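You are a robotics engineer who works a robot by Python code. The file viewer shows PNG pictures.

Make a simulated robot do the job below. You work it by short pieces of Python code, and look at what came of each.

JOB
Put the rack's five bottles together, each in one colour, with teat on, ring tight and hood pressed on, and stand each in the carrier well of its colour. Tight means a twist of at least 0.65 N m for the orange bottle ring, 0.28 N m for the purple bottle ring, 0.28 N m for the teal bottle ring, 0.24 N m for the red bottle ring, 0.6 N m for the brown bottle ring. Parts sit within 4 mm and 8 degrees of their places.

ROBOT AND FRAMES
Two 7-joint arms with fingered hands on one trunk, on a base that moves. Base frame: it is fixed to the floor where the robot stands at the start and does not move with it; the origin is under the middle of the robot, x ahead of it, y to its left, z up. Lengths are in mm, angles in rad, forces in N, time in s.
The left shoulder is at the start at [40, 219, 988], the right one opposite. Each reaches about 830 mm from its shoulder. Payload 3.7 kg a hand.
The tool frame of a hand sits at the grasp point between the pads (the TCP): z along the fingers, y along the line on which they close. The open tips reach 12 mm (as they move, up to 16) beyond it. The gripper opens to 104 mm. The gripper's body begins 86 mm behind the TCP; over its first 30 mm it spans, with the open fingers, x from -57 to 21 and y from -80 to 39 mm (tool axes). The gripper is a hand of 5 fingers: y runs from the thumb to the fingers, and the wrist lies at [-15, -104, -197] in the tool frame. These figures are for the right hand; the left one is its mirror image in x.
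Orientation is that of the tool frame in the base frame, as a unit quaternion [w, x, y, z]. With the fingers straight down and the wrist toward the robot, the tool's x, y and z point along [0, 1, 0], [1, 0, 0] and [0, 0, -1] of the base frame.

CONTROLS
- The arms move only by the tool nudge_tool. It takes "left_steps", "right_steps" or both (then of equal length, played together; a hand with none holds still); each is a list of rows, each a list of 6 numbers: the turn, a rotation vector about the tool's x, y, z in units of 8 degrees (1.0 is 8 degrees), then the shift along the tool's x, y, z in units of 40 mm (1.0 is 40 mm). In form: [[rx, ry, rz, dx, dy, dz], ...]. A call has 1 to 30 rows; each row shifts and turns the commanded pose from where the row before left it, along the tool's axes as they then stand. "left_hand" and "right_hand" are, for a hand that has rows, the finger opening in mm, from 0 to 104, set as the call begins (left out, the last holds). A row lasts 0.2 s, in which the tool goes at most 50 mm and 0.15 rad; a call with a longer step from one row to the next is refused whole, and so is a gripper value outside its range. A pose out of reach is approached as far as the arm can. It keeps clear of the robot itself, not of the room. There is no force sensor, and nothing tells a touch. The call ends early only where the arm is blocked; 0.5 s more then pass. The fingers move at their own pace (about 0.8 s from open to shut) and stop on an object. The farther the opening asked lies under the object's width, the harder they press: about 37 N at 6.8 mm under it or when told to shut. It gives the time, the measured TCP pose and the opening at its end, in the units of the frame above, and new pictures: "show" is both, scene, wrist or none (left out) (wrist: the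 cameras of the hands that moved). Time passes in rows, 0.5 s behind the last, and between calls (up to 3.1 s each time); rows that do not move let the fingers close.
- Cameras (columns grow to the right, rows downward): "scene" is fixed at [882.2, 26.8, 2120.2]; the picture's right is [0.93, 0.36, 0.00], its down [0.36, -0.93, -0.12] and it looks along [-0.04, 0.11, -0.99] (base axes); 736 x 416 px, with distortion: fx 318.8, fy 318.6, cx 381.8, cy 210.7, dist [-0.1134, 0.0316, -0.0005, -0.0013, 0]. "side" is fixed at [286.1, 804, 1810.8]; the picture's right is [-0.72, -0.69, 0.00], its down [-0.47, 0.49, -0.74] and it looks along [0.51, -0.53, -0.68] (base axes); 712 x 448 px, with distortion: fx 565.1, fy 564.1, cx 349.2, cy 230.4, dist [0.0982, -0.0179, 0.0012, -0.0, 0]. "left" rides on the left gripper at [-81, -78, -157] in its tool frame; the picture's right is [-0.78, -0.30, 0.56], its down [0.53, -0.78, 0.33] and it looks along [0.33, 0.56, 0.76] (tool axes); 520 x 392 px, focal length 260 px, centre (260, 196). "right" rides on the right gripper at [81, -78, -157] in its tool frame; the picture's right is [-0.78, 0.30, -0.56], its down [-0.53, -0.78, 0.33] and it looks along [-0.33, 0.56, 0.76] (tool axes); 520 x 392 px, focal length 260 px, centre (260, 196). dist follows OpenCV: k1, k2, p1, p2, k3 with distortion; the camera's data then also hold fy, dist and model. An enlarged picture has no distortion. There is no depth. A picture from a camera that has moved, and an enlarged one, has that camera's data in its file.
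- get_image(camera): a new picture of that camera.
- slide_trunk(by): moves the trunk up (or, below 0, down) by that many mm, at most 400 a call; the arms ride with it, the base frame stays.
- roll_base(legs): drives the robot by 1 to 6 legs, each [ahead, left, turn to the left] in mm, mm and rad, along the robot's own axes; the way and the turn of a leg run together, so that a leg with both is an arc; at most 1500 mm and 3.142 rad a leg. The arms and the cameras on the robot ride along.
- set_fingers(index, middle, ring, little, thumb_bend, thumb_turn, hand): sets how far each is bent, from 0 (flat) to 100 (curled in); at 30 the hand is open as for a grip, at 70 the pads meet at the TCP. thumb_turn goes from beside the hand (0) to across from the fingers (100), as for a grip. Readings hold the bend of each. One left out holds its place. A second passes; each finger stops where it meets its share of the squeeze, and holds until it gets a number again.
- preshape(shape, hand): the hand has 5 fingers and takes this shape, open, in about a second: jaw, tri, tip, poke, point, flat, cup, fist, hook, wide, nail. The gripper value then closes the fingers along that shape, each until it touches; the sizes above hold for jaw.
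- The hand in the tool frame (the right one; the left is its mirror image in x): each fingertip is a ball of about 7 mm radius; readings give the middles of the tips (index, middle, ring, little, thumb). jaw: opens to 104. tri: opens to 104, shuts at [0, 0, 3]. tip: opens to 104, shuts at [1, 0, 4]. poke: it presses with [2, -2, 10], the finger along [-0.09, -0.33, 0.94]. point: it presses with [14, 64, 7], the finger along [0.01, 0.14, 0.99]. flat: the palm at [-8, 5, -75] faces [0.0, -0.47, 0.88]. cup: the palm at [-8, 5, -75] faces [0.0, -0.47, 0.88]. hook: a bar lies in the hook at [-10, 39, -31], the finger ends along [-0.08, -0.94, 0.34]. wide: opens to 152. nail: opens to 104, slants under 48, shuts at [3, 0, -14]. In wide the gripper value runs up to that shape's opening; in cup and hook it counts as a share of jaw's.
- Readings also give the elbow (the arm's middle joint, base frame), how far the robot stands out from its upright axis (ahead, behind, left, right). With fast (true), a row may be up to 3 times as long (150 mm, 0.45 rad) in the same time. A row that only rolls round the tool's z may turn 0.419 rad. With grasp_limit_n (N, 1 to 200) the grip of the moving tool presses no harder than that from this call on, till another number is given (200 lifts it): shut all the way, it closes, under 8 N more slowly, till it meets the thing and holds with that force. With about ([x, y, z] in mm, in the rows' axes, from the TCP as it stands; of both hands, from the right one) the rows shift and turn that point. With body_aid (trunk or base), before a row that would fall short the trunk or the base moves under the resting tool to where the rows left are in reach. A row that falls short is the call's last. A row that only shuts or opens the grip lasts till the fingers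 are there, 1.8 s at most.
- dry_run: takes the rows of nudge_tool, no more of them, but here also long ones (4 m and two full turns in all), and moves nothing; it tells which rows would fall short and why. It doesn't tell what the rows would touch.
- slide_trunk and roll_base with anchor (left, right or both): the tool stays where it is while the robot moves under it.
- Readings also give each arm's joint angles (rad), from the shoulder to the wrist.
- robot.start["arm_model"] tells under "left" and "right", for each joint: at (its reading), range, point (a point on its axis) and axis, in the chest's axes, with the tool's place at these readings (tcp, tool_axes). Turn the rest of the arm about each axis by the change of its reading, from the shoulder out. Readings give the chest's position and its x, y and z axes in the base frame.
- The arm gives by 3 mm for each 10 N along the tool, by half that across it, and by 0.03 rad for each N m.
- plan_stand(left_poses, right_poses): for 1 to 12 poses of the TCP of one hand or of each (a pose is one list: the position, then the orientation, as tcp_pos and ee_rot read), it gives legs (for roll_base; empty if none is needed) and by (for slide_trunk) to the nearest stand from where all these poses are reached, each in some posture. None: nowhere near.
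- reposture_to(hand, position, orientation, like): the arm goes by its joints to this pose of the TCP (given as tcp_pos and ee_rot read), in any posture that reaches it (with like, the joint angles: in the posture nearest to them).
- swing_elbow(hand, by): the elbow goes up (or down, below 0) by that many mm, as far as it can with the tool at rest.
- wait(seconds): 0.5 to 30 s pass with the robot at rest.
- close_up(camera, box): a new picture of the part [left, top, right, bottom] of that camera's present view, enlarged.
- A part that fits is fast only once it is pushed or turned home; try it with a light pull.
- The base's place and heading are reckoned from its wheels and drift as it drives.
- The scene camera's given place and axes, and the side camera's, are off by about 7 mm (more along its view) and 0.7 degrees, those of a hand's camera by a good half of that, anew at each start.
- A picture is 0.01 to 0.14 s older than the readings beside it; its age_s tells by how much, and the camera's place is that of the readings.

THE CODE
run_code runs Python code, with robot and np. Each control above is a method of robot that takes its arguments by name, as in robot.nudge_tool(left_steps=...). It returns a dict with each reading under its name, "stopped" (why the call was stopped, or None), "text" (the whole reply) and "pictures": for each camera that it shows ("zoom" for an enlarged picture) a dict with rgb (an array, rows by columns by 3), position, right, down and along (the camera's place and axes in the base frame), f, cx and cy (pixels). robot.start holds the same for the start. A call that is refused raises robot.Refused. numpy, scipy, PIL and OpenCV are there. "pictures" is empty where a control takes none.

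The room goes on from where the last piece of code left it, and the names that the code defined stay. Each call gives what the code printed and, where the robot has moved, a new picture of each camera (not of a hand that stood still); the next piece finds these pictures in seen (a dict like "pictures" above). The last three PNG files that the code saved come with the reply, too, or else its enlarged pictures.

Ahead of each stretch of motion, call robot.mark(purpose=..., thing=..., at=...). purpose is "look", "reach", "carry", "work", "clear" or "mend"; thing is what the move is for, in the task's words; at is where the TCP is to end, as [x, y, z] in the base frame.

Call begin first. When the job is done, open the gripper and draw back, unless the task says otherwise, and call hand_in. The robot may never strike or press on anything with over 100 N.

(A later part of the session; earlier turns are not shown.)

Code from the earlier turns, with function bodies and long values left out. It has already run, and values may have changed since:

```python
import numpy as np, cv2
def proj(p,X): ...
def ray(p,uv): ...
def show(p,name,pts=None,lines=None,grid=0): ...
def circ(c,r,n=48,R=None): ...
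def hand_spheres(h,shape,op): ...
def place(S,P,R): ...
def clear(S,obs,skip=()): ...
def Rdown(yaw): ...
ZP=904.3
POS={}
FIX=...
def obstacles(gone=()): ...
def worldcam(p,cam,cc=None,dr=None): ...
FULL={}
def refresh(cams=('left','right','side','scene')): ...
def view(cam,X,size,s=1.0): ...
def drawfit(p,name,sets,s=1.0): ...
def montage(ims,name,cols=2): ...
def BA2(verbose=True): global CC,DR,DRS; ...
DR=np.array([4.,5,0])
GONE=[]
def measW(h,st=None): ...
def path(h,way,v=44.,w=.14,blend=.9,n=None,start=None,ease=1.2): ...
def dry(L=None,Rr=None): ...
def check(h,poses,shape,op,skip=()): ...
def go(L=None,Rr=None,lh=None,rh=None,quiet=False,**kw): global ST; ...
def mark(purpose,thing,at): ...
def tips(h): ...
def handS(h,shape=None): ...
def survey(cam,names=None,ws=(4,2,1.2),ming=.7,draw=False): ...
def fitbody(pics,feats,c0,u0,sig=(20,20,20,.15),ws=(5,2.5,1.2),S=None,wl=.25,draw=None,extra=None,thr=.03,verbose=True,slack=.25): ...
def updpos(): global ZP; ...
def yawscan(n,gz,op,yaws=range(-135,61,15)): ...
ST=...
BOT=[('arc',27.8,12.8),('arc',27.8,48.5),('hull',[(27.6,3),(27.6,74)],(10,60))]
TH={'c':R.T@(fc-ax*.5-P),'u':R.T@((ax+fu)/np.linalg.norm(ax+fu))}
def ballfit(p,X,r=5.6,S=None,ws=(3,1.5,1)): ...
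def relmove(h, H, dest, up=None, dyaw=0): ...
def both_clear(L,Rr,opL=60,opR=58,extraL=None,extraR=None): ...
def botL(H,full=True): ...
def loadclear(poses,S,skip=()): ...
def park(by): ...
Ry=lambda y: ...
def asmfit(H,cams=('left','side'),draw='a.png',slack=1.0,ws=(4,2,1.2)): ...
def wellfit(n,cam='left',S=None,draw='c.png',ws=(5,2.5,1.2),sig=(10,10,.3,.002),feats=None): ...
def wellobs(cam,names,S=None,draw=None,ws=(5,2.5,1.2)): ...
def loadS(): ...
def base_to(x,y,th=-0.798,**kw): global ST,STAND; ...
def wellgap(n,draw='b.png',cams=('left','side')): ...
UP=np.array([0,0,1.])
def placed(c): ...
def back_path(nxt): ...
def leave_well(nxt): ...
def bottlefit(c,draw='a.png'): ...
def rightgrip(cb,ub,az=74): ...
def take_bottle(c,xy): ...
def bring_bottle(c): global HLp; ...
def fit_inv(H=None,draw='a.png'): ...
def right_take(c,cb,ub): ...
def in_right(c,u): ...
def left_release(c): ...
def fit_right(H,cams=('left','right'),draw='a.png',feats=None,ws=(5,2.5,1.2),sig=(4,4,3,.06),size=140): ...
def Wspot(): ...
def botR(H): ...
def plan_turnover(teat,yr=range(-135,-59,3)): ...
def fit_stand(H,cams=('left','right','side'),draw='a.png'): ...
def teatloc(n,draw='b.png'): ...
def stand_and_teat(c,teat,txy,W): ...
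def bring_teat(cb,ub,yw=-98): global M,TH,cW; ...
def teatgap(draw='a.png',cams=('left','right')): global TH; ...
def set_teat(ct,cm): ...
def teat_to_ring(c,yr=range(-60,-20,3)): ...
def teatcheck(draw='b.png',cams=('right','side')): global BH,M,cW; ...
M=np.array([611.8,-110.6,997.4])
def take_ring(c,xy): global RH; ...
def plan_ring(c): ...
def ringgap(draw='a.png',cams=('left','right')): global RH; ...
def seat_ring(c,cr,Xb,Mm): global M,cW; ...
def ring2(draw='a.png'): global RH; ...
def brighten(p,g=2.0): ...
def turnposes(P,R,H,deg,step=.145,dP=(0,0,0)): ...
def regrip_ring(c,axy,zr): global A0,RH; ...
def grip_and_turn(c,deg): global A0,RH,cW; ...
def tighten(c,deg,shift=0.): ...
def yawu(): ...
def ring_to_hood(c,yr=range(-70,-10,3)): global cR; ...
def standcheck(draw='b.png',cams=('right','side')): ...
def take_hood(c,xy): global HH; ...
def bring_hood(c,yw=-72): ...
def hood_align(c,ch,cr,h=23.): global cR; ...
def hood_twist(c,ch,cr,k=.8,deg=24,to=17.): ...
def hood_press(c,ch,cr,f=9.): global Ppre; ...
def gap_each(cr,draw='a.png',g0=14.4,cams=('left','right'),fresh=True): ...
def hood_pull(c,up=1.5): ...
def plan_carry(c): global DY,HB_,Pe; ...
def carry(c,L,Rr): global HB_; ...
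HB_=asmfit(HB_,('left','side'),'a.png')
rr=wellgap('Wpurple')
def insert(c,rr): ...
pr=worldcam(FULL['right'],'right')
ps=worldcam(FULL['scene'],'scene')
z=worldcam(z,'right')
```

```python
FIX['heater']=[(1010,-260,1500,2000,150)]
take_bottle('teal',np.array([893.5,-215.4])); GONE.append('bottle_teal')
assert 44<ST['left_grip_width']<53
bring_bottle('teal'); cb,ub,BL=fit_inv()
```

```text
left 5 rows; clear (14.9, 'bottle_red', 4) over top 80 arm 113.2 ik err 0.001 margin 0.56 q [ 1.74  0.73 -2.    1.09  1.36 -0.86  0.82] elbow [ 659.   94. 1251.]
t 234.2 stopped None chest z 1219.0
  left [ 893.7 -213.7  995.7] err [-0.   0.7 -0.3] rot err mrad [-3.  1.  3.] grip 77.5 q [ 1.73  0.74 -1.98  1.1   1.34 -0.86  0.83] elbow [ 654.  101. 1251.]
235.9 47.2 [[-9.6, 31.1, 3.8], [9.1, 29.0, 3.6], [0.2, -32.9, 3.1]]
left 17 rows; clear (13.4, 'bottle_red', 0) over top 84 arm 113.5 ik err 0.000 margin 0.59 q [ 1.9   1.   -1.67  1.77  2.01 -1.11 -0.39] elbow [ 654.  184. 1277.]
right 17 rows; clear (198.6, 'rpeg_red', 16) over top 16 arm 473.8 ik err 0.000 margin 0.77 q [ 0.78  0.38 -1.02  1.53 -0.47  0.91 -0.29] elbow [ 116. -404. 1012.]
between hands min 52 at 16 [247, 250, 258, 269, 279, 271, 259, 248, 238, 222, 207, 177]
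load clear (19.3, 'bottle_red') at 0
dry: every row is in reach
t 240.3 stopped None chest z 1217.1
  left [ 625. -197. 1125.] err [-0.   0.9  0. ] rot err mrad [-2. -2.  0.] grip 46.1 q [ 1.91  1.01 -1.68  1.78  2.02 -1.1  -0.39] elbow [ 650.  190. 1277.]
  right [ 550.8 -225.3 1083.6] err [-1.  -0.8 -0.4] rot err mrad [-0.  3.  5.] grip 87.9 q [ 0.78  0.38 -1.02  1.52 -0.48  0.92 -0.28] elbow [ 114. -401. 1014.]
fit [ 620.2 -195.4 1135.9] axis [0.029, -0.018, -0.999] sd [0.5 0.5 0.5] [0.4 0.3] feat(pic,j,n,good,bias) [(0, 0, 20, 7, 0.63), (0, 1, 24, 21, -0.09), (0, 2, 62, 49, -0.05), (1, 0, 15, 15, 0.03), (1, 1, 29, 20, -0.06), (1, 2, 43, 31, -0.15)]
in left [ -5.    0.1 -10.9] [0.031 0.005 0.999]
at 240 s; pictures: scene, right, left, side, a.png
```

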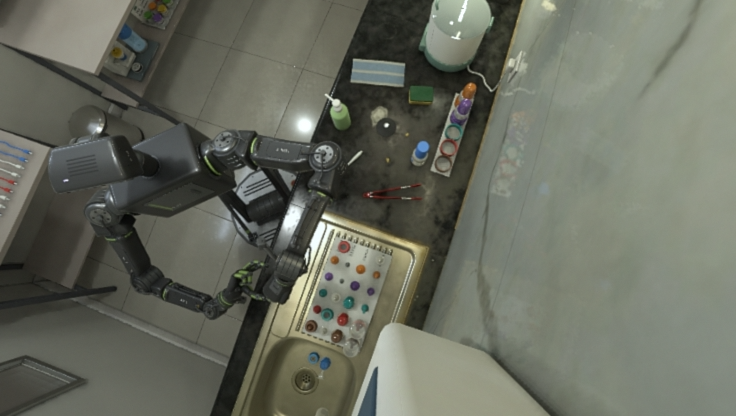

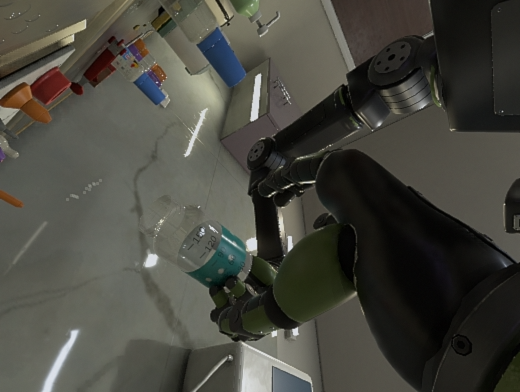

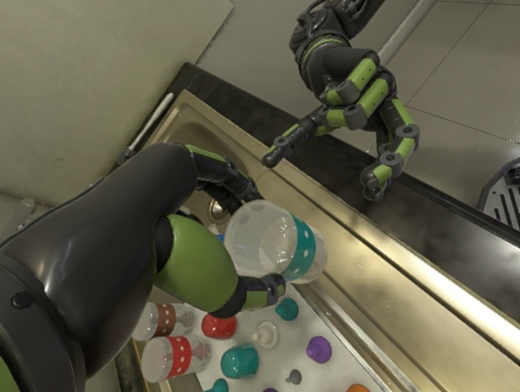

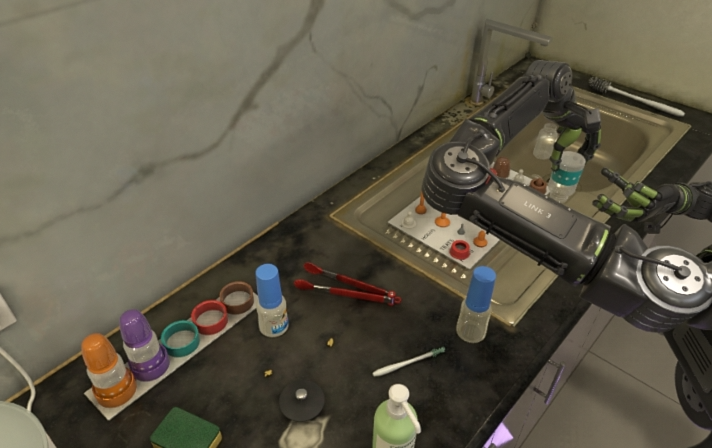

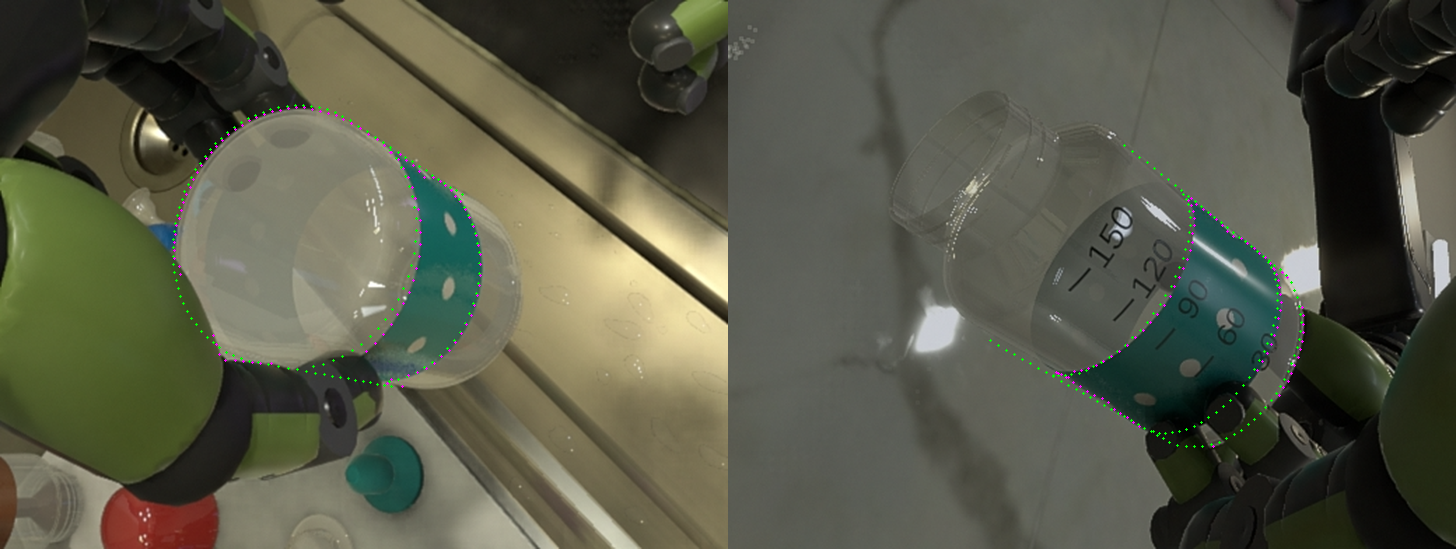

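```python
right_take('teal',cb,ub); cb,ub,BL=fit_inv(BL,'b.png'); BH=in_right(cb,ub)
m=BH['c']-BH['u']*(BH['c']@BH['u']); assert 44<ST['right_grip_width']<53 and -2<m[2]<8
left_release('teal'); cb,ub,BH=fit_right(BH,('left','right','side'))
yawscan('teat_4',16,38,range(-135,-50,5))
L,Rr,W=plan_turnover('teat_4',range(-125,-59,3))
```

```text
right 6 rows; clear (154.7, 'ring_brown', 5) over top 16 arm 428.7 ik err 0.000 margin 0.55 q [ 0.86  0.15 -1.04  1.27 -0.51  0.94 -0.35] elbow [ 185. -375. 1019.]
between hands min 22 at 4 [48, 36, 28, 23, 22, 23]
t 241.8 stopped None chest z 1218.6
  right [ 619.2 -197.1 1084.7] err [-0.6 -0.4 -0.4] rot err mrad [2. 3. 7.] grip 87.9 q [ 0.86  0.15 -1.04  1.26 -0.51  0.95 -0.34] elbow [ 182. -373. 1020.]
244.1 49.1 [[9.1, 33.1, 3.5], [-10.2, 31.7, 4.3], [-0.4, -31.5, 2.4]]
fit [ 620.7 -194.2 1136.8] axis [0.041, -0.055, -0.998] sd [0.6 0.6 0.5] [0.4 0.4] feat(pic,j,n,good,bias) [(0, 0, 18, 18, 0.04), (0, 1, 15, 15, -0.2), (0, 2, 53, 46, -0.03), (1, 1, 21, 18, 0.19), (1, 2, 15, 12, -0.1)]
in left [ -3.8  -2.1 -10.5] [0.054 0.034 0.998]
in right: base [-47.5   0.7  21.4] u [ 0.939 -0.042 -0.342] axis nearest TCP [ 1.2 -1.5  3.6] grip height 51.9
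246.1 48.4 [[8.9, 32.4, 3.6], [-10.2, 31.7, 4.3], [-0.4, -33.6, 3.4]]
fit [ 621.1 -193.5 1136.9] axis [0.019, -0.075, -0.997] sd [0.4 0.4 0.4] [0.3 0.2] feat(pic,j,n,good,bias) [(0, 0, 23, 23, 0.1), (0, 1, 15, 15, -0.14), (0, 2, 72, 65, 0.05), (1, 1, 21, 19, 0.02), (1, 2, 15, 5, -0.63), (2, 0, 32, 31, 0.02), (2, 1, 23, 20, -0.16), (2, 2, 78, 53, -0.31)]
in right: base [-47.4   1.7  22.3] u [ 0.928 -0.053 -0.368] axis nearest TCP [ 1.1 -1.1  3. ] grip height 52.3
teat_4 [(-135, 5), (-130, 6), (-125, 4), (-120, 2), (-115, 1), (-110, 1), (-105, 1), (-100, 2), (-95, 4), (-90, 3), (-85, 2), (-80, 1), (-75, 0), (-70, -2), (-65, -4), (-60, -7), (-55, -8)]
teat_4 yaw -125 clear 3.8
left 14 rows; clear (22.7, 'hood_teal', 13) over top 56 arm 68.2 ik err 0.001 margin 0.62 q [ 1.5   0.68 -1.6   0.82  2.21 -1.3  -1.37] elbow [ 658.   79. 1198.]
right 25 rows; clear (55.4, 'rpeg_teal', 24) over top 17 arm 397.2 ik err 0.001 margin 0.42 q [ 0.82  0.17 -1.11  1.38 -1.59  0.58 -2.58] elbow [ 174. -371. 1010.]
between hands min 20 at 0 [20, 20, 31, 47, 60, 63, 69, 73, 74, 74, 74, 76]
load clear (67.1, 'rpeg_purple') at 24
bottle lowest [1031, 1028, 1026, 1023, 1011, 976, 941, 911, 887]
[np.float64(0.55), np.float64(0.53), np.float64(0.48), np.float64(0.45), np.float64(0.45), np.float64(0.47), np.float64(0.51), np.float64(0.55), np.float64(0.42)]
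dry: every row is in reach
at 246 s; pictures: scene, right, left, side, b.png, a.png
```

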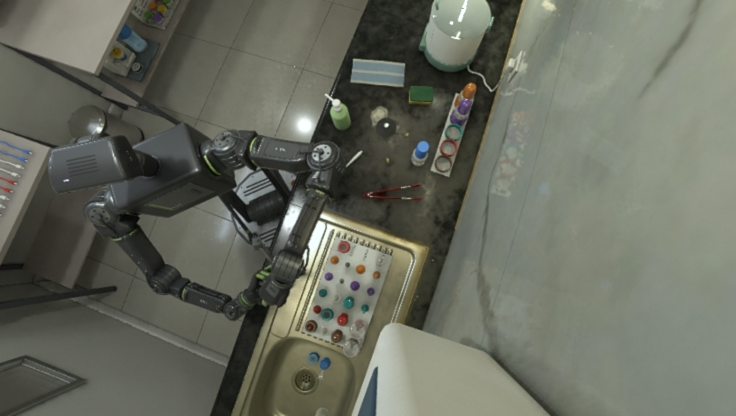

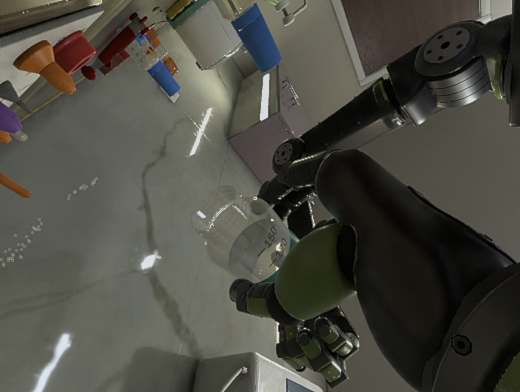

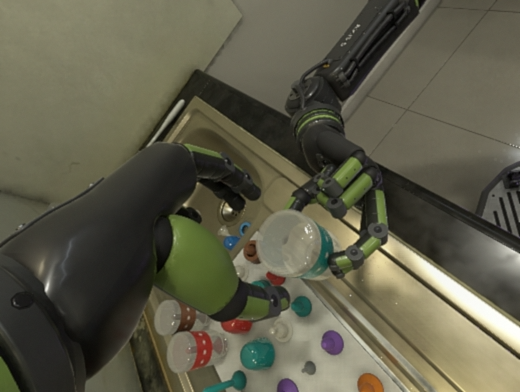

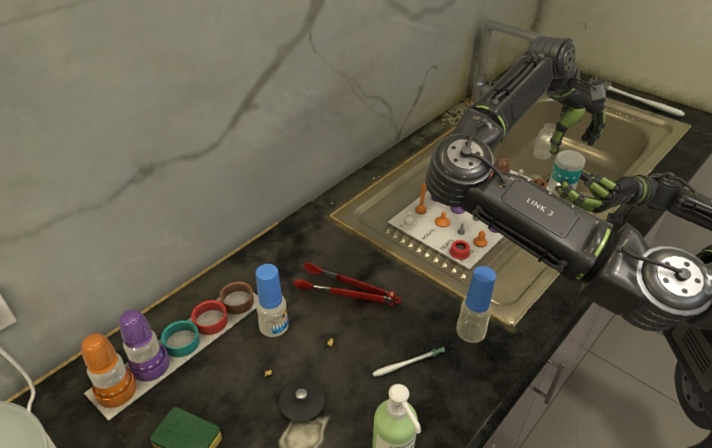

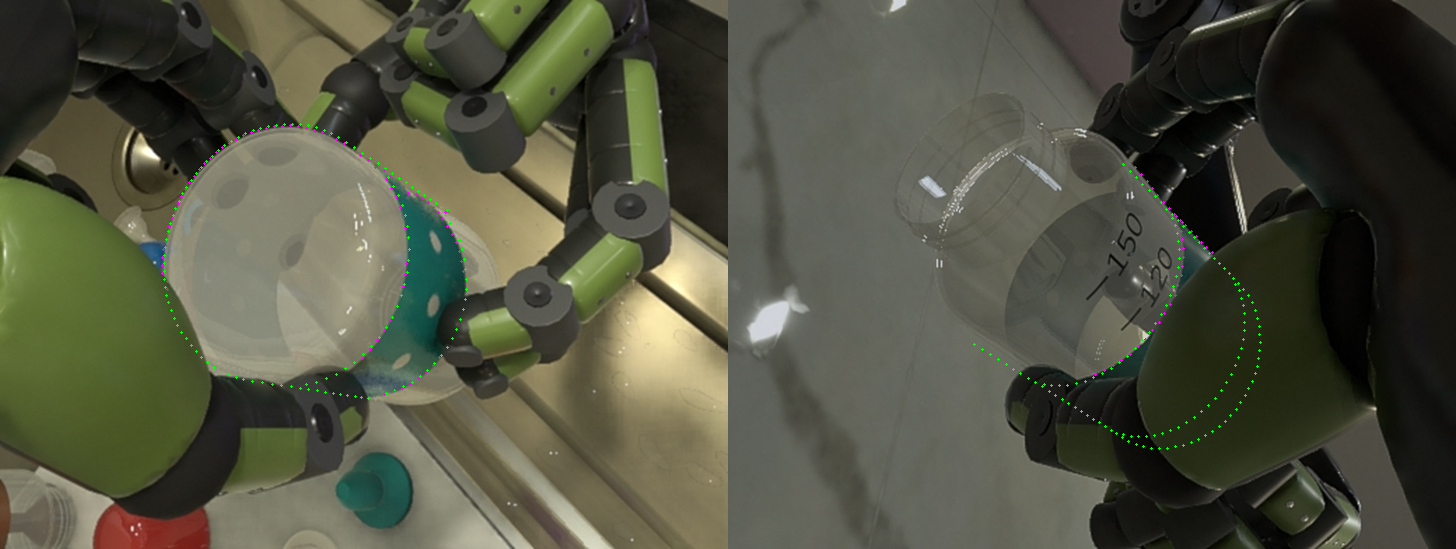

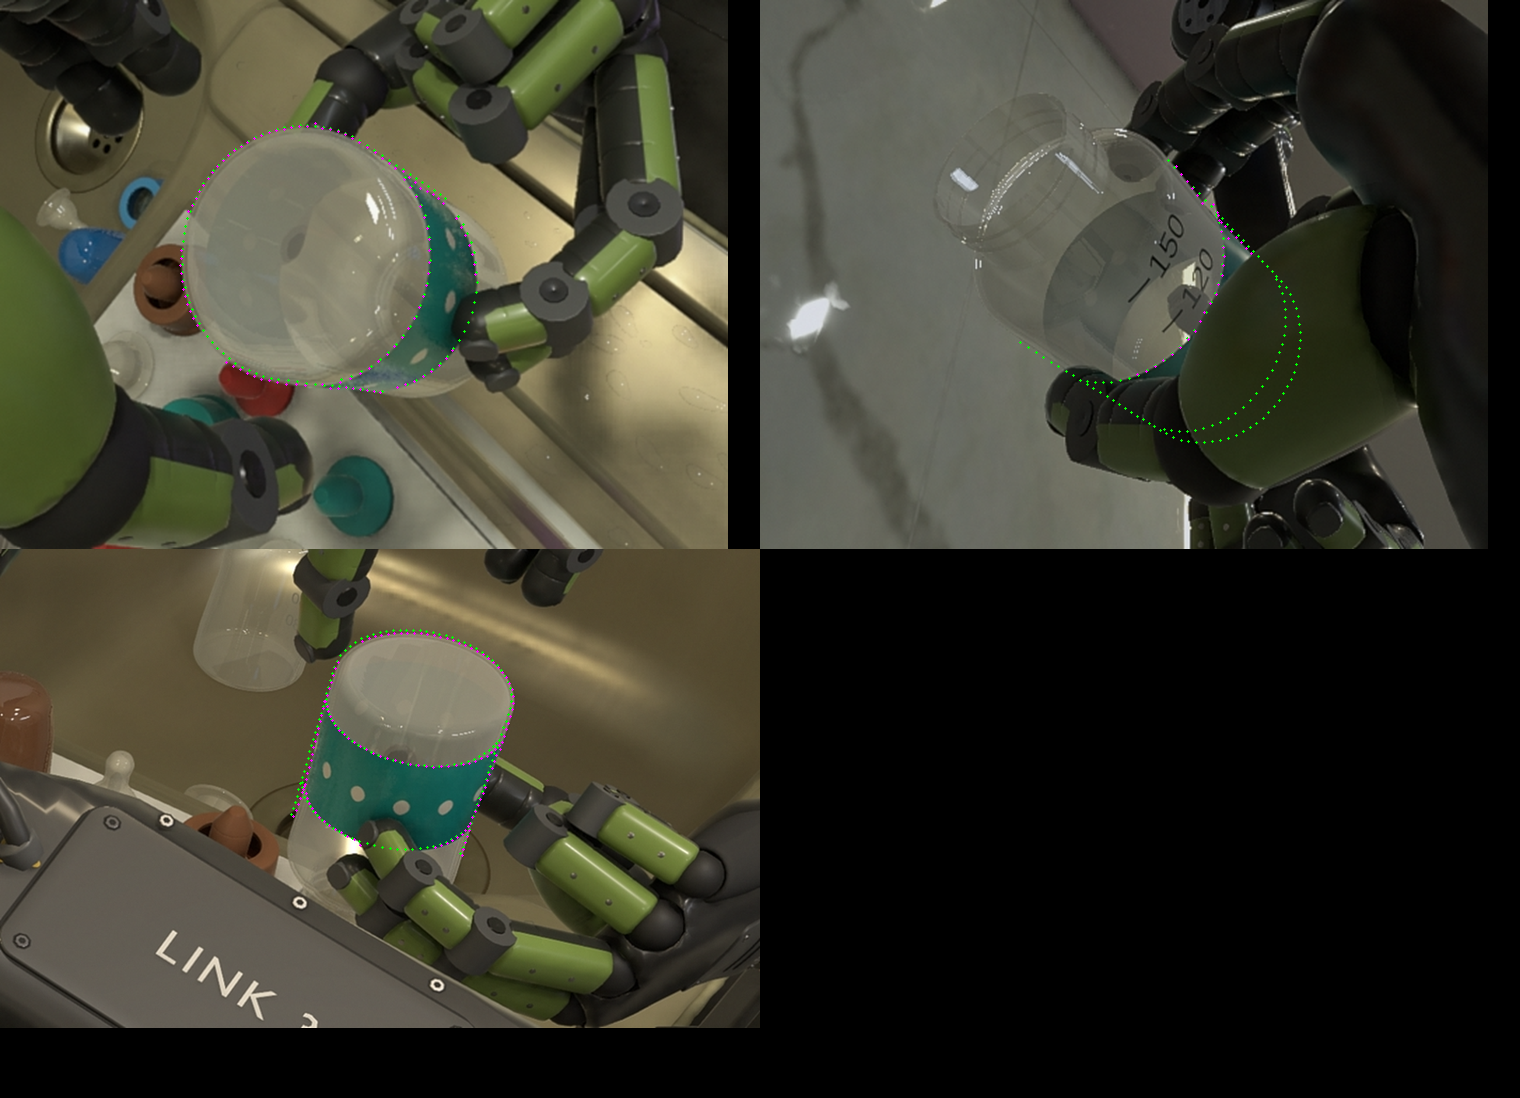

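```python
o=obstacles(GONE+['teat_4','tpeg_teal'])
for op in (33,38):
    print(op,[(y,clear(place(hand_spheres('left','tri',op),np.r_[POS['teat_4'],ZP+16],Rdown(y)),o)) for y in (-135,-130,-125,-120,-110,-100,-95,-90,-85)])
```

```text
33 [(-135, (4.7, 'hood_teal')), (-130, (7.2, 'ring_teal')), (-125, (5.4, 'ring_teal')), (-120, (4.0, 'ring_teal')), (-110, (2.9, 'ring_teal')), (-100, (4.1, 'hood_teal')), (-95, (3.5, 'hood_teal')), (-90, (2.9, 'hood_teal')), (-85, (2.3, 'hood_teal'))]
38 [(-135, (4.8, 'hood_teal')), (-130, (5.9, 'ring_teal')), (-125, (3.8, 'ring_teal')), (-120, (2.1, 'ring_teal')), (-110, (0.7, 'ring_teal')), (-100, (2.0, 'ring_teal')), (-95, (3.5, 'hood_teal')), (-90, (2.9, 'hood_teal')), (-85, (2.3, 'hood_teal'))]
at 246 s; pictures: none, as the robot has not moved
```

```python
def turnover(c,teat,yr,op=36):
    L,Rr,W=plan_turnover(teat,yr); mark('carry',c+' bottle',Rr[-1][0]); go(L,Rr,lh=op); print(tips('right')[[0,1,4]].tolist()); return W
W=turnover('teal','teat_4',[-130])
cb,ub,BH2=fit_right(BH,('left','right','side'),feats=BOT,draw=None); cb,ub,BH2=fit_stand(BH2); tb,tf=teatloc('teat_4')
```

```text
teat_4 yaw -130 clear 5.9
left 14 rows; clear (20.4, 'hood_teal', 13) over top 56 arm 70.9 ik err 0.001 margin 0.55 q [ 1.49  0.64 -1.59  0.73  2.22 -1.38 -1.48] elbow [ 656.   64. 1197.]
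right 25 rows; clear (55.4, 'rpeg_teal', 24) over top 17 arm 397.2 ik err 0.001 margin 0.42 q [ 0.82  0.17 -1.11  1.38 -1.59  0.58 -2.58] elbow [ 174. -371. 1010.]
between hands min 20 at 0 [20, 20, 30, 45, 59, 61, 66, 70, 71, 70, 70, 72]
load clear (67.1, 'rpeg_purple') at 24
bottle lowest [1031, 1028, 1026, 1023, 1011, 976, 941, 911, 887]
[np.float64(0.55), np.float64(0.53), np.float64(0.48), np.float64(0.45), np.float64(0.45), np.float64(0.47), np.float64(0.51), np.float64(0.55), np.float64(0.42)]
dry: every row is in reach
t 251.5 stopped None chest z 1218.4
  left [ 776.1 -217.5  971.9] err [-0.8  1.3 -0.1] rot err mrad [-1.  4. -3.] grip 35.3 q [ 1.5   0.65 -1.6   0.75  2.24 -1.38 -1.48] elbow [ 655.   72. 1198.]
  right [ 613.3 -171.4  955.6] err [ 0.  -0.1 -1.1] rot err mrad [-2.  5.  3.] grip 48.6 q [ 0.82  0.18 -1.12  1.39 -1.6   0.59 -2.57] elbow [ 168. -370. 1014.]
[[8.9, 32.4, 3.6], [-7.6, 32.1, 3.8], [1.1, -32.9, 3.3]]
fit [ 611.2 -167.2  904.9] axis [0.048, -0.036, 0.998] sd [0.5 0.4 0.6] [0.3 0.4] feat(pic,j,n,good,bias) [(0, 0, 26, 26, 0.02), (0, 1, 19, 19, 0.03), (0, 2, 18, 16, -0.13), (1, 1, 22, 22, -0.03), (1, 2, 12, 9, 0.08), (2, 0, 22, 20, 0.08), (2, 1, 24, 9, -0.26)]
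in right: base [-45.9  -0.3  22.1] u [ 0.921 -0.001 -0.39 ] axis nearest TCP [ 1.  -0.3  2.2] grip height 50.8
fit [ 611.4 -167.8  905.4] axis [0.04, -0.027, 0.999] sd [0.5 0.4 0.5] [0.2 0.2] feat(pic,j,n,good,bias) [(0, 0, 26, 26, 0.01), (0, 1, 19, 18, -0.1), (0, 2, 20, 12, -0.21), (0, 3, 23, 22, -0.02), (1, 1, 22, 22, 0.08), (1, 2, 14, 11, 0.01), (1, 3, 48, 33, 0.11)]
in right: base [-45.6   0.1  21.4] u [ 0.923 -0.011 -0.385] axis nearest TCP [ 0.8 -0.5  2. ] grip height 50.3
teat_4 ball [0.5 1.5 0. ] (37, 39) flange [ 0.3  0.6 -0. ]
at 252 s; pictures: scene, right, left, side, a.png, b.png
```

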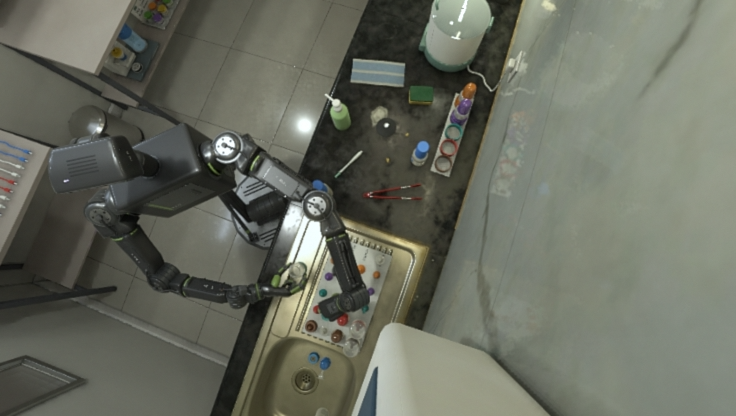

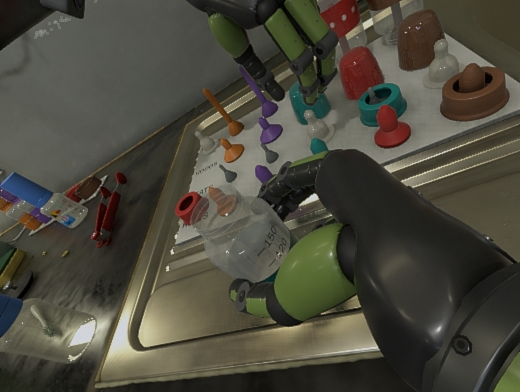

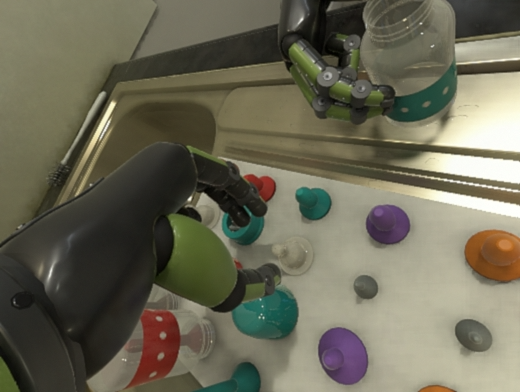

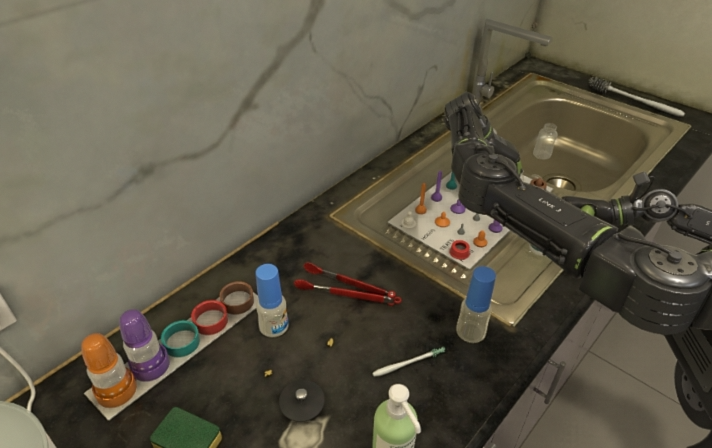

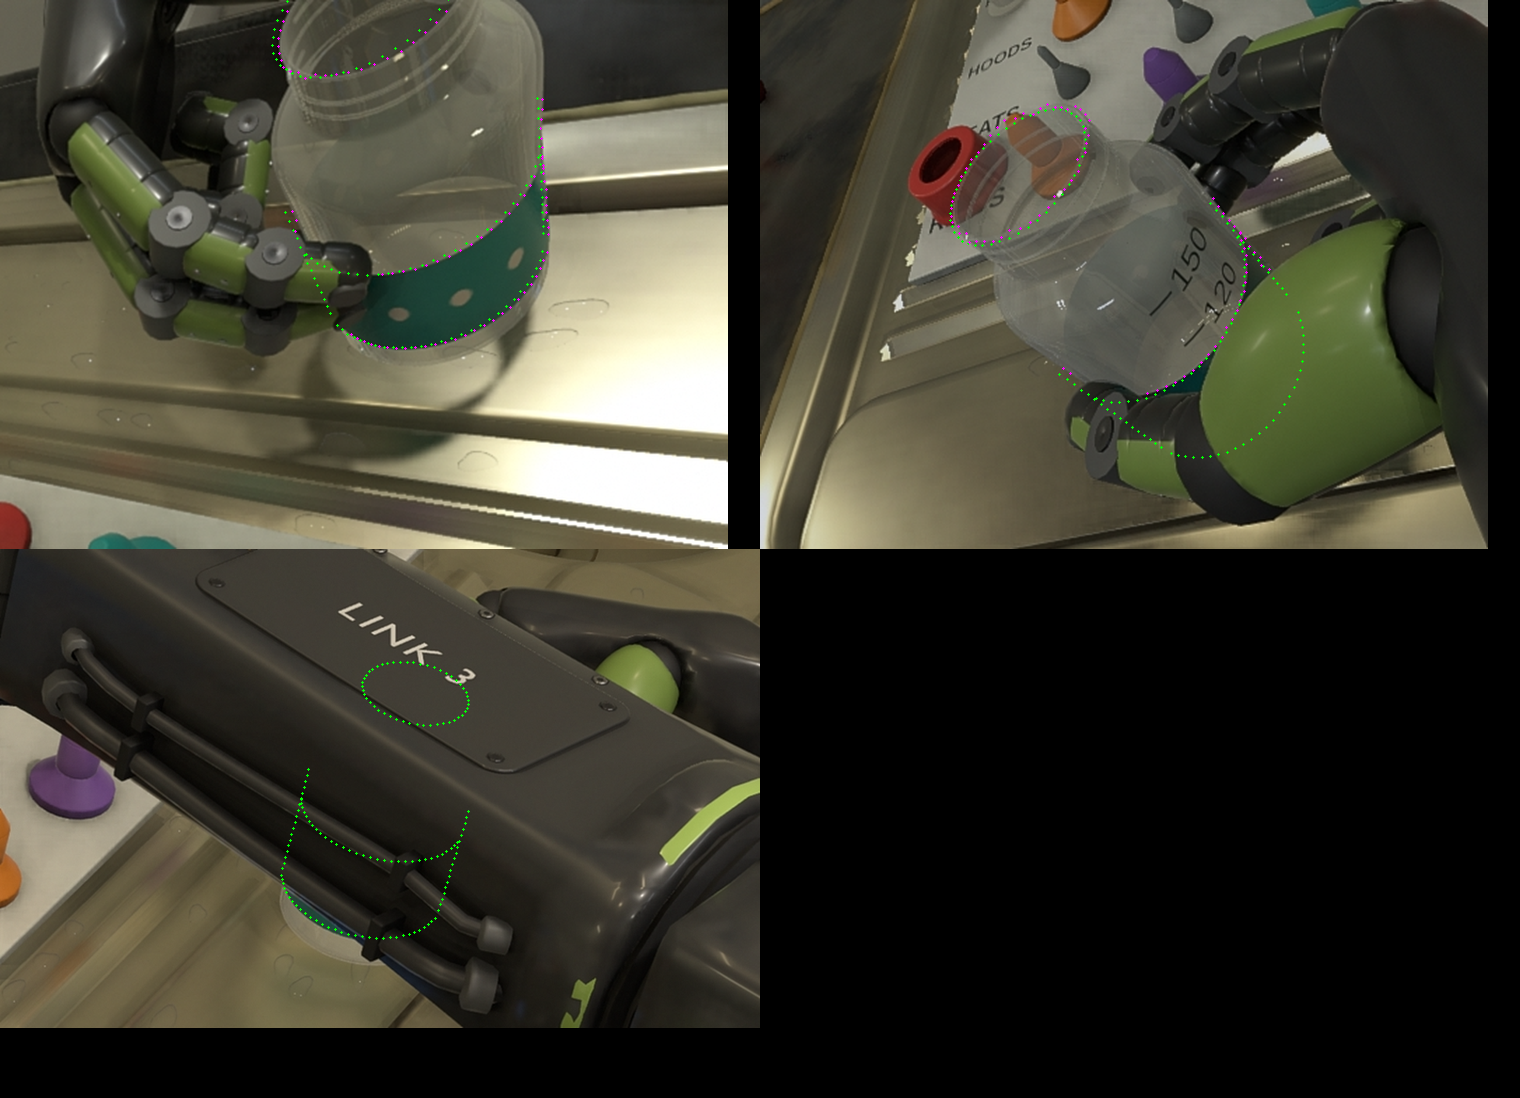

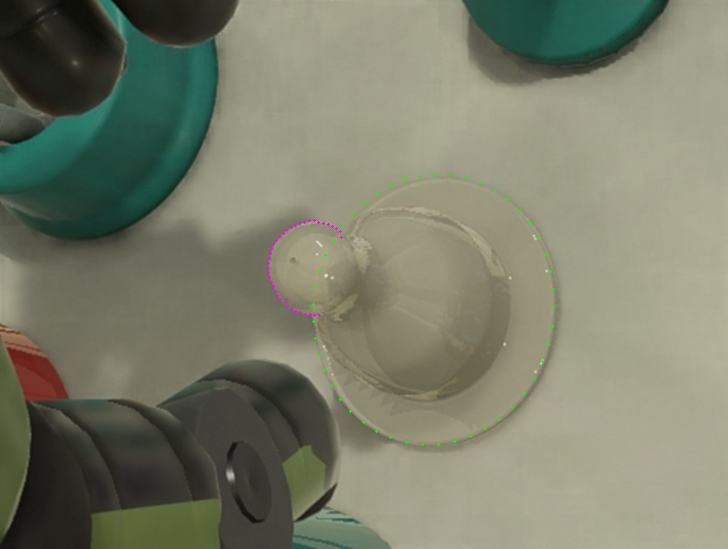

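```python
BH=BH2; ZB=895.0
stand_and_teat('teal','teat_4',(tb+tf)/2,W)
cb,ub,BH=fit_stand(BH,('left','right'),'c.png')
assert 12<ST['left_grip_width']<20
bring_teat(cb,ub); ct,ut,cm=teatgap()
```

```text
left 5 rows; clear (5.8, 'ring_teal', 4) over top 3 arm 52.1 ik err 0.001 margin 0.62 q [ 1.4   0.6  -1.6   0.66  2.24 -1.33 -1.57] elbow [ 651.   54. 1171.]
right 5 rows; clear (53.9, 'rpeg_teal', 4) over top 9 arm 395.1 ik err 0.000 margin 0.34 q [ 0.79  0.17 -1.11  1.38 -1.58  0.56 -2.66] elbow [ 171. -366. 1002.]
t 253.0 stopped None chest z 1218.7
  left [ 778.6 -218.7  917.3] err [ 0.7  0.  -2.2] rot err mrad [-1.  3. -3.] grip 35.3 q [ 1.39  0.6  -1.57  0.64  2.22 -1.35 -1.57] elbow [ 643.   59. 1173.]
  right [ 613.  -171.3  947. ] err [ 0.  -1.3  1.6] rot err mrad [ 5. -0.  2.] grip 48.6 q [ 0.79  0.17 -1.11  1.38 -1.58  0.56 -2.66] elbow [ 166. -360. 1003.]
254.3 14.6 [[-8.9, 12.7, 4.0], [7.8, 14.6, 3.8], [-0.1, -18.1, 3.4]]
fit [ 614.  -166.6  896.7] axis [-0.006, -0.022, 1.0] sd [0.5 0.4 0.5] [0.2 0.2] feat(pic,j,n,good,bias) [(0, 0, 28, 28, 0.01), (0, 1, 17, 17, 0.01), (0, 2, 13, 10, 0.14), (1, 1, 21, 21, 0.07), (1, 2, 15, 9, -0.04), (1, 3, 48, 35, 0.06)]
in right: base [-44.7   0.   23.4] u [ 0.917 -0.008 -0.399] axis nearest TCP [ 1.5 -0.4  3.4] grip height 50.3
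left 10 rows; clear (13.5, 'hood_teal', 0) over top 34 arm 61.6 ik err 0.001 margin 0.49 q [ 1.76  1.15 -1.78  2.03  1.66 -0.86 -0.07] elbow [ 648.  226. 1241.]
between hands min 41 at 11 [76, 77, 81, 79, 71, 62, 53, 47, 48, 45, 42, 41]
load clear (26.0, 'tpeg_teal') at 0
t 257.1 stopped None chest z 1220.1
  left [ 612.2 -168.1 1024. ] err [-0.7  0.6 -0.9] rot err mrad [ 0.  2. -2.] grip 13.3 q [ 1.77  1.15 -1.8   2.03  1.66 -0.84 -0.07] elbow [ 645.  229. 1244.]
ball n [(34, 38), (21, 25)]
fit [ 615.4 -167.4 1008.2] axis [-0.057, 0.01, 0.998] sd [0.5 0.4 0.5] [0.6 0.8] feat(pic,j,n,good,bias) [(0, 0, 47, 45, 0.0), (1, 0, 66, 47, -0.01)]
fit [ 614.5 -168.5  997.4] axis [-0.0, 0.001, 1.0] sd [0.5 0.5 0.5] [0.3 0.3] feat(pic,j,n,good,bias) [(0, 0, 22, 20, 0.02), (1, 0, 30, 25, -0.06)]
teat - mouth [ 0.9  1.1 10.8] in hand [ 3.1 -1.2 15.8] [-0.06  -0.001 -0.998]
at 257 s; pictures: scene, right, left, side, c.png, a.png, b.png
```

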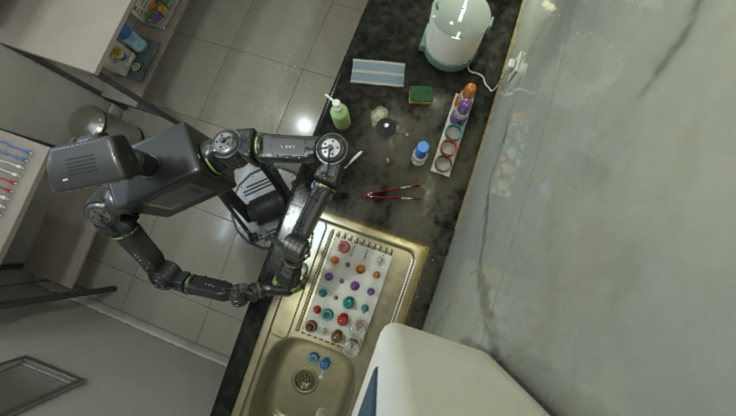

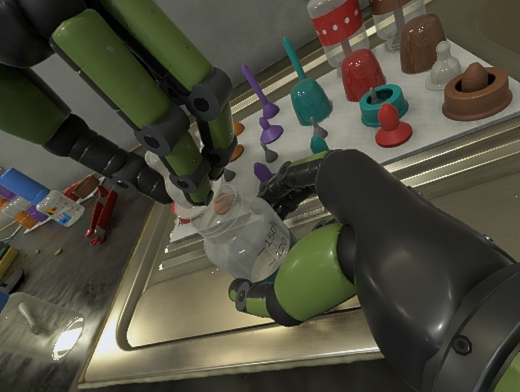

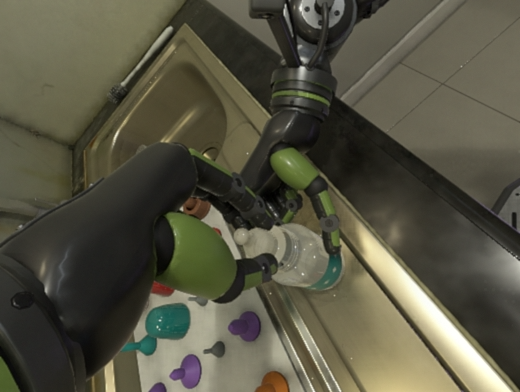

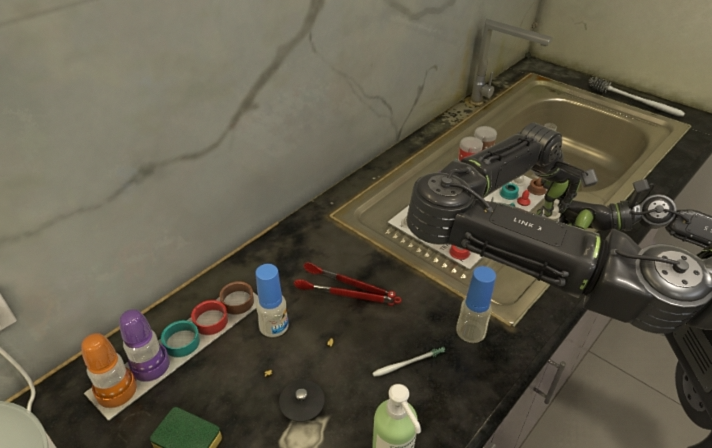

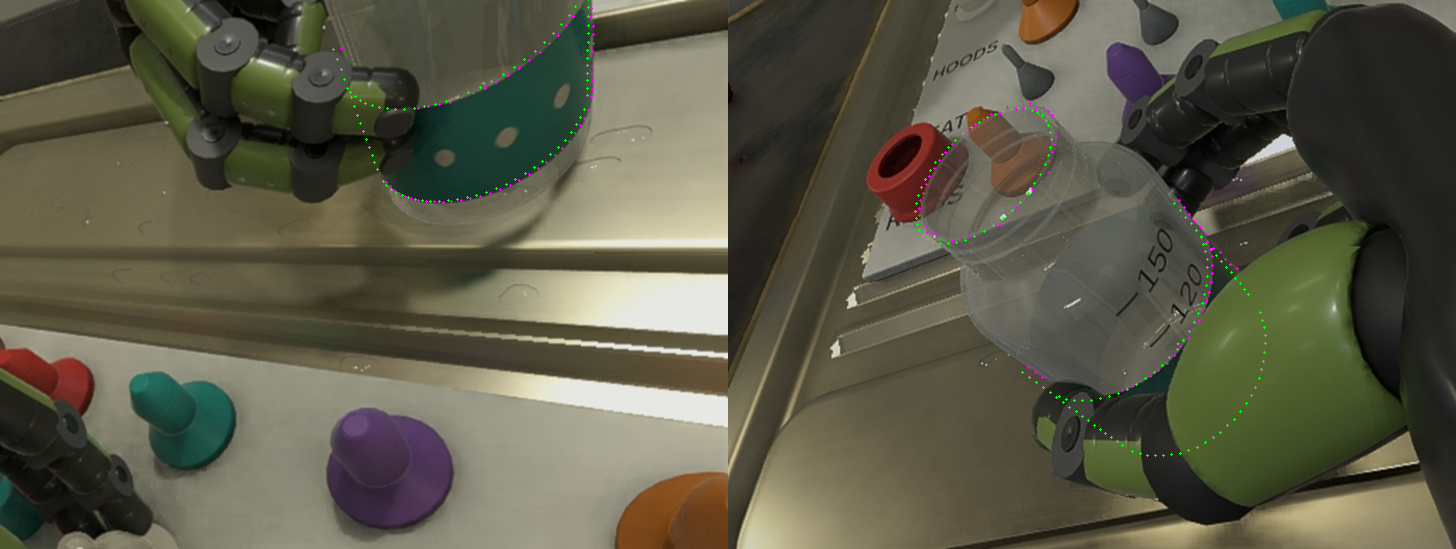

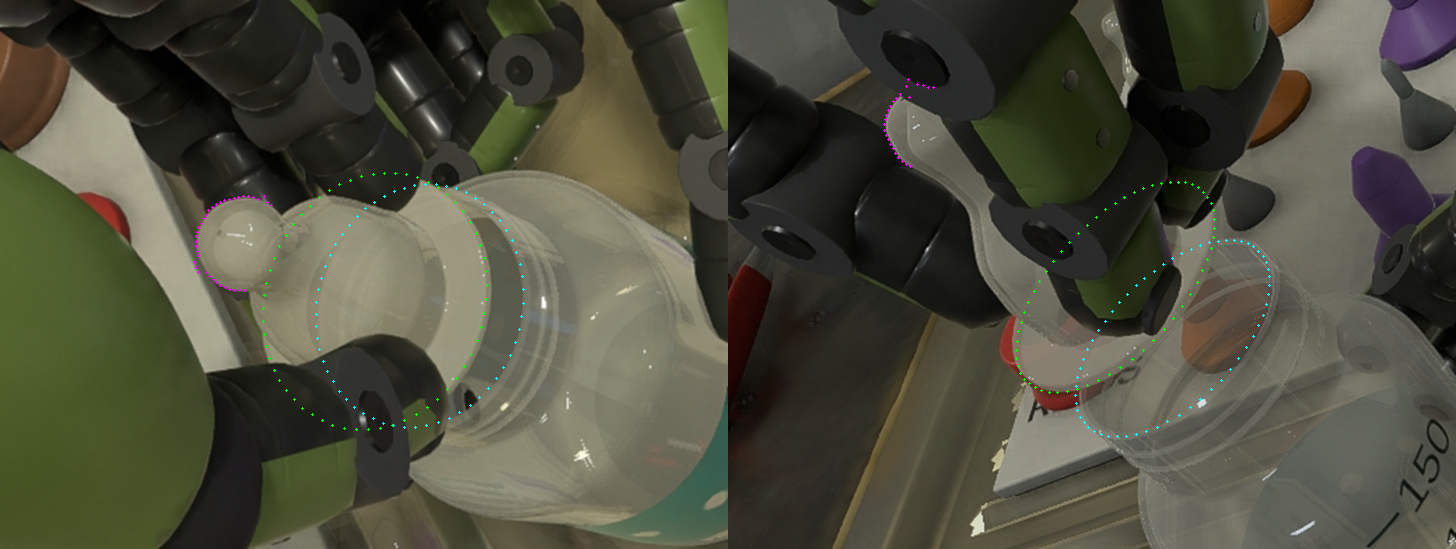

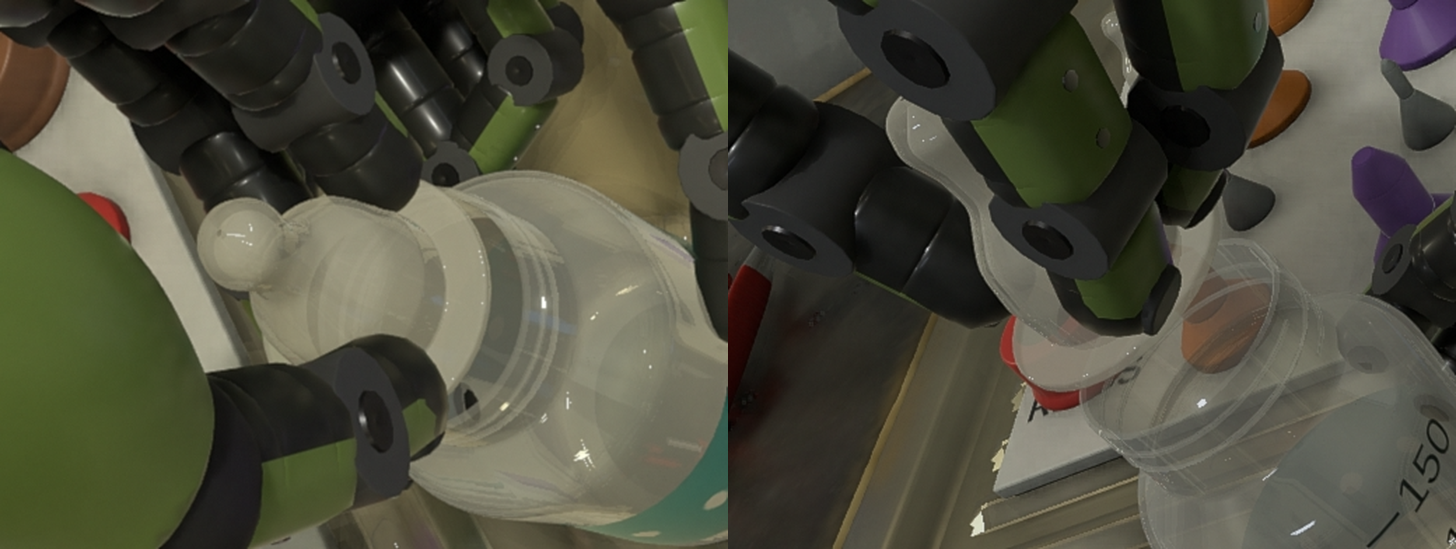

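```python
def teat_on(draw='a.png',cams=('left','right')):
    refresh(cams); P,R=measW('left'); c=P+R@TH['c']; u=R@TH['u']; S=np.vstack([handS('left'),handS('right')])
    pics=[view(cam,c+u*5,75,1.4) for cam in cams]; bs=[ballfit(p,c+u*33,S=S,ws=(3,2,1.2)) for p in pics]
    good=[(p,b[0]) for p,b in zip(pics,bs) if b and b[1]>=24]
    extra=lambda c,R:np.concatenate([(proj(p,c+R[:,2]*33)[0]-uv)*((c-p['position'])@p['along'])/p['f']/.35 for p,uv in good]) if good else []
    St=np.vstack([S,[[*(c+u*z),r] for z,r in ((9,11),(16,10),(26,6),(33,6))]])
    ct,ut=fitbody(pics,[('hull',[(17.9,0),(17.9,2)])],c,u,sig=(3,3,2,.04),S=St,ws=(2,1.5,1),wl=1.,thr=.012,extra=extra,slack=.6); print('teat - mouth',(ct-M).round(1))
    montage([drawfit(p,None,[(proj(p,circ(M,17.6,60)),(0,255,255))]) for p in pics],draw); return ct
set_teat(ct,cm); M=cm.copy(); ct=teat_on()
o=obstacles(GONE+['ring_teal']); print([(y,clear(place(hand_spheres('left','tri',53),np.r_[POS['ring_teal'],ZP+16],Rdown(y)),o)) for y in range(-135,31,8)])
```

```text
t 258.2 stopped None chest z 1220.2
  left [ 611.2 -170.5 1012.4] err [-1.8 -0.6 -0.3] rot err mrad [ 0. -4. -2.] grip 13.3 q [ 1.73  1.14 -1.8   1.98  1.72 -0.83 -0.12] elbow [ 645.  224. 1239.]
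fit [ 614.6 -169.2  996.8] axis [-0.008, 0.003, 1.0] sd [0.5 0.4 0.6] [0.7 0.9] feat(pic,j,n,good,bias) [(0, 0, 44, 34, 0.01), (1, 0, 64, 53, -0.0)]
teat - mouth [ 0.1 -0.8 -0.7]
[(-135, (-0.5, 'ring_brown')), (-127, (0.6, 'ring_brown')), (-119, (3.8, 'ring_brown')), (-111, (4.1, 'teat_5')), (-103, (-0.8, 'teat_5')), (-95, (-3.5, 'teat_5')), (-87, (-3.9, 'teat_5')), (-79, (0.6, 'teat_5')), (-71, (1.9, 'teat_5')), (-63, (1.8, 'teat_5')), (-55, (-0.2, 'hood_red')), (-47, (-3.5, 'hood_red')), (-39, (-4.9, 'hood_red')), (-31, (-4.1, 'hood_red')), (-23, (-9.6, 'hood_red')), (-15, (-13.5, 'hood_red')), (-7, (-14.2, 'rpeg_red')), (1, (-13.7, 'rpeg_red')), (9, (-10.9, 'hood_red')), (17, (-11.0, 'hood_red')), (25, (-10.5, 'hood_red'))]
at 258 s; pictures: scene, left, side, a.png
```

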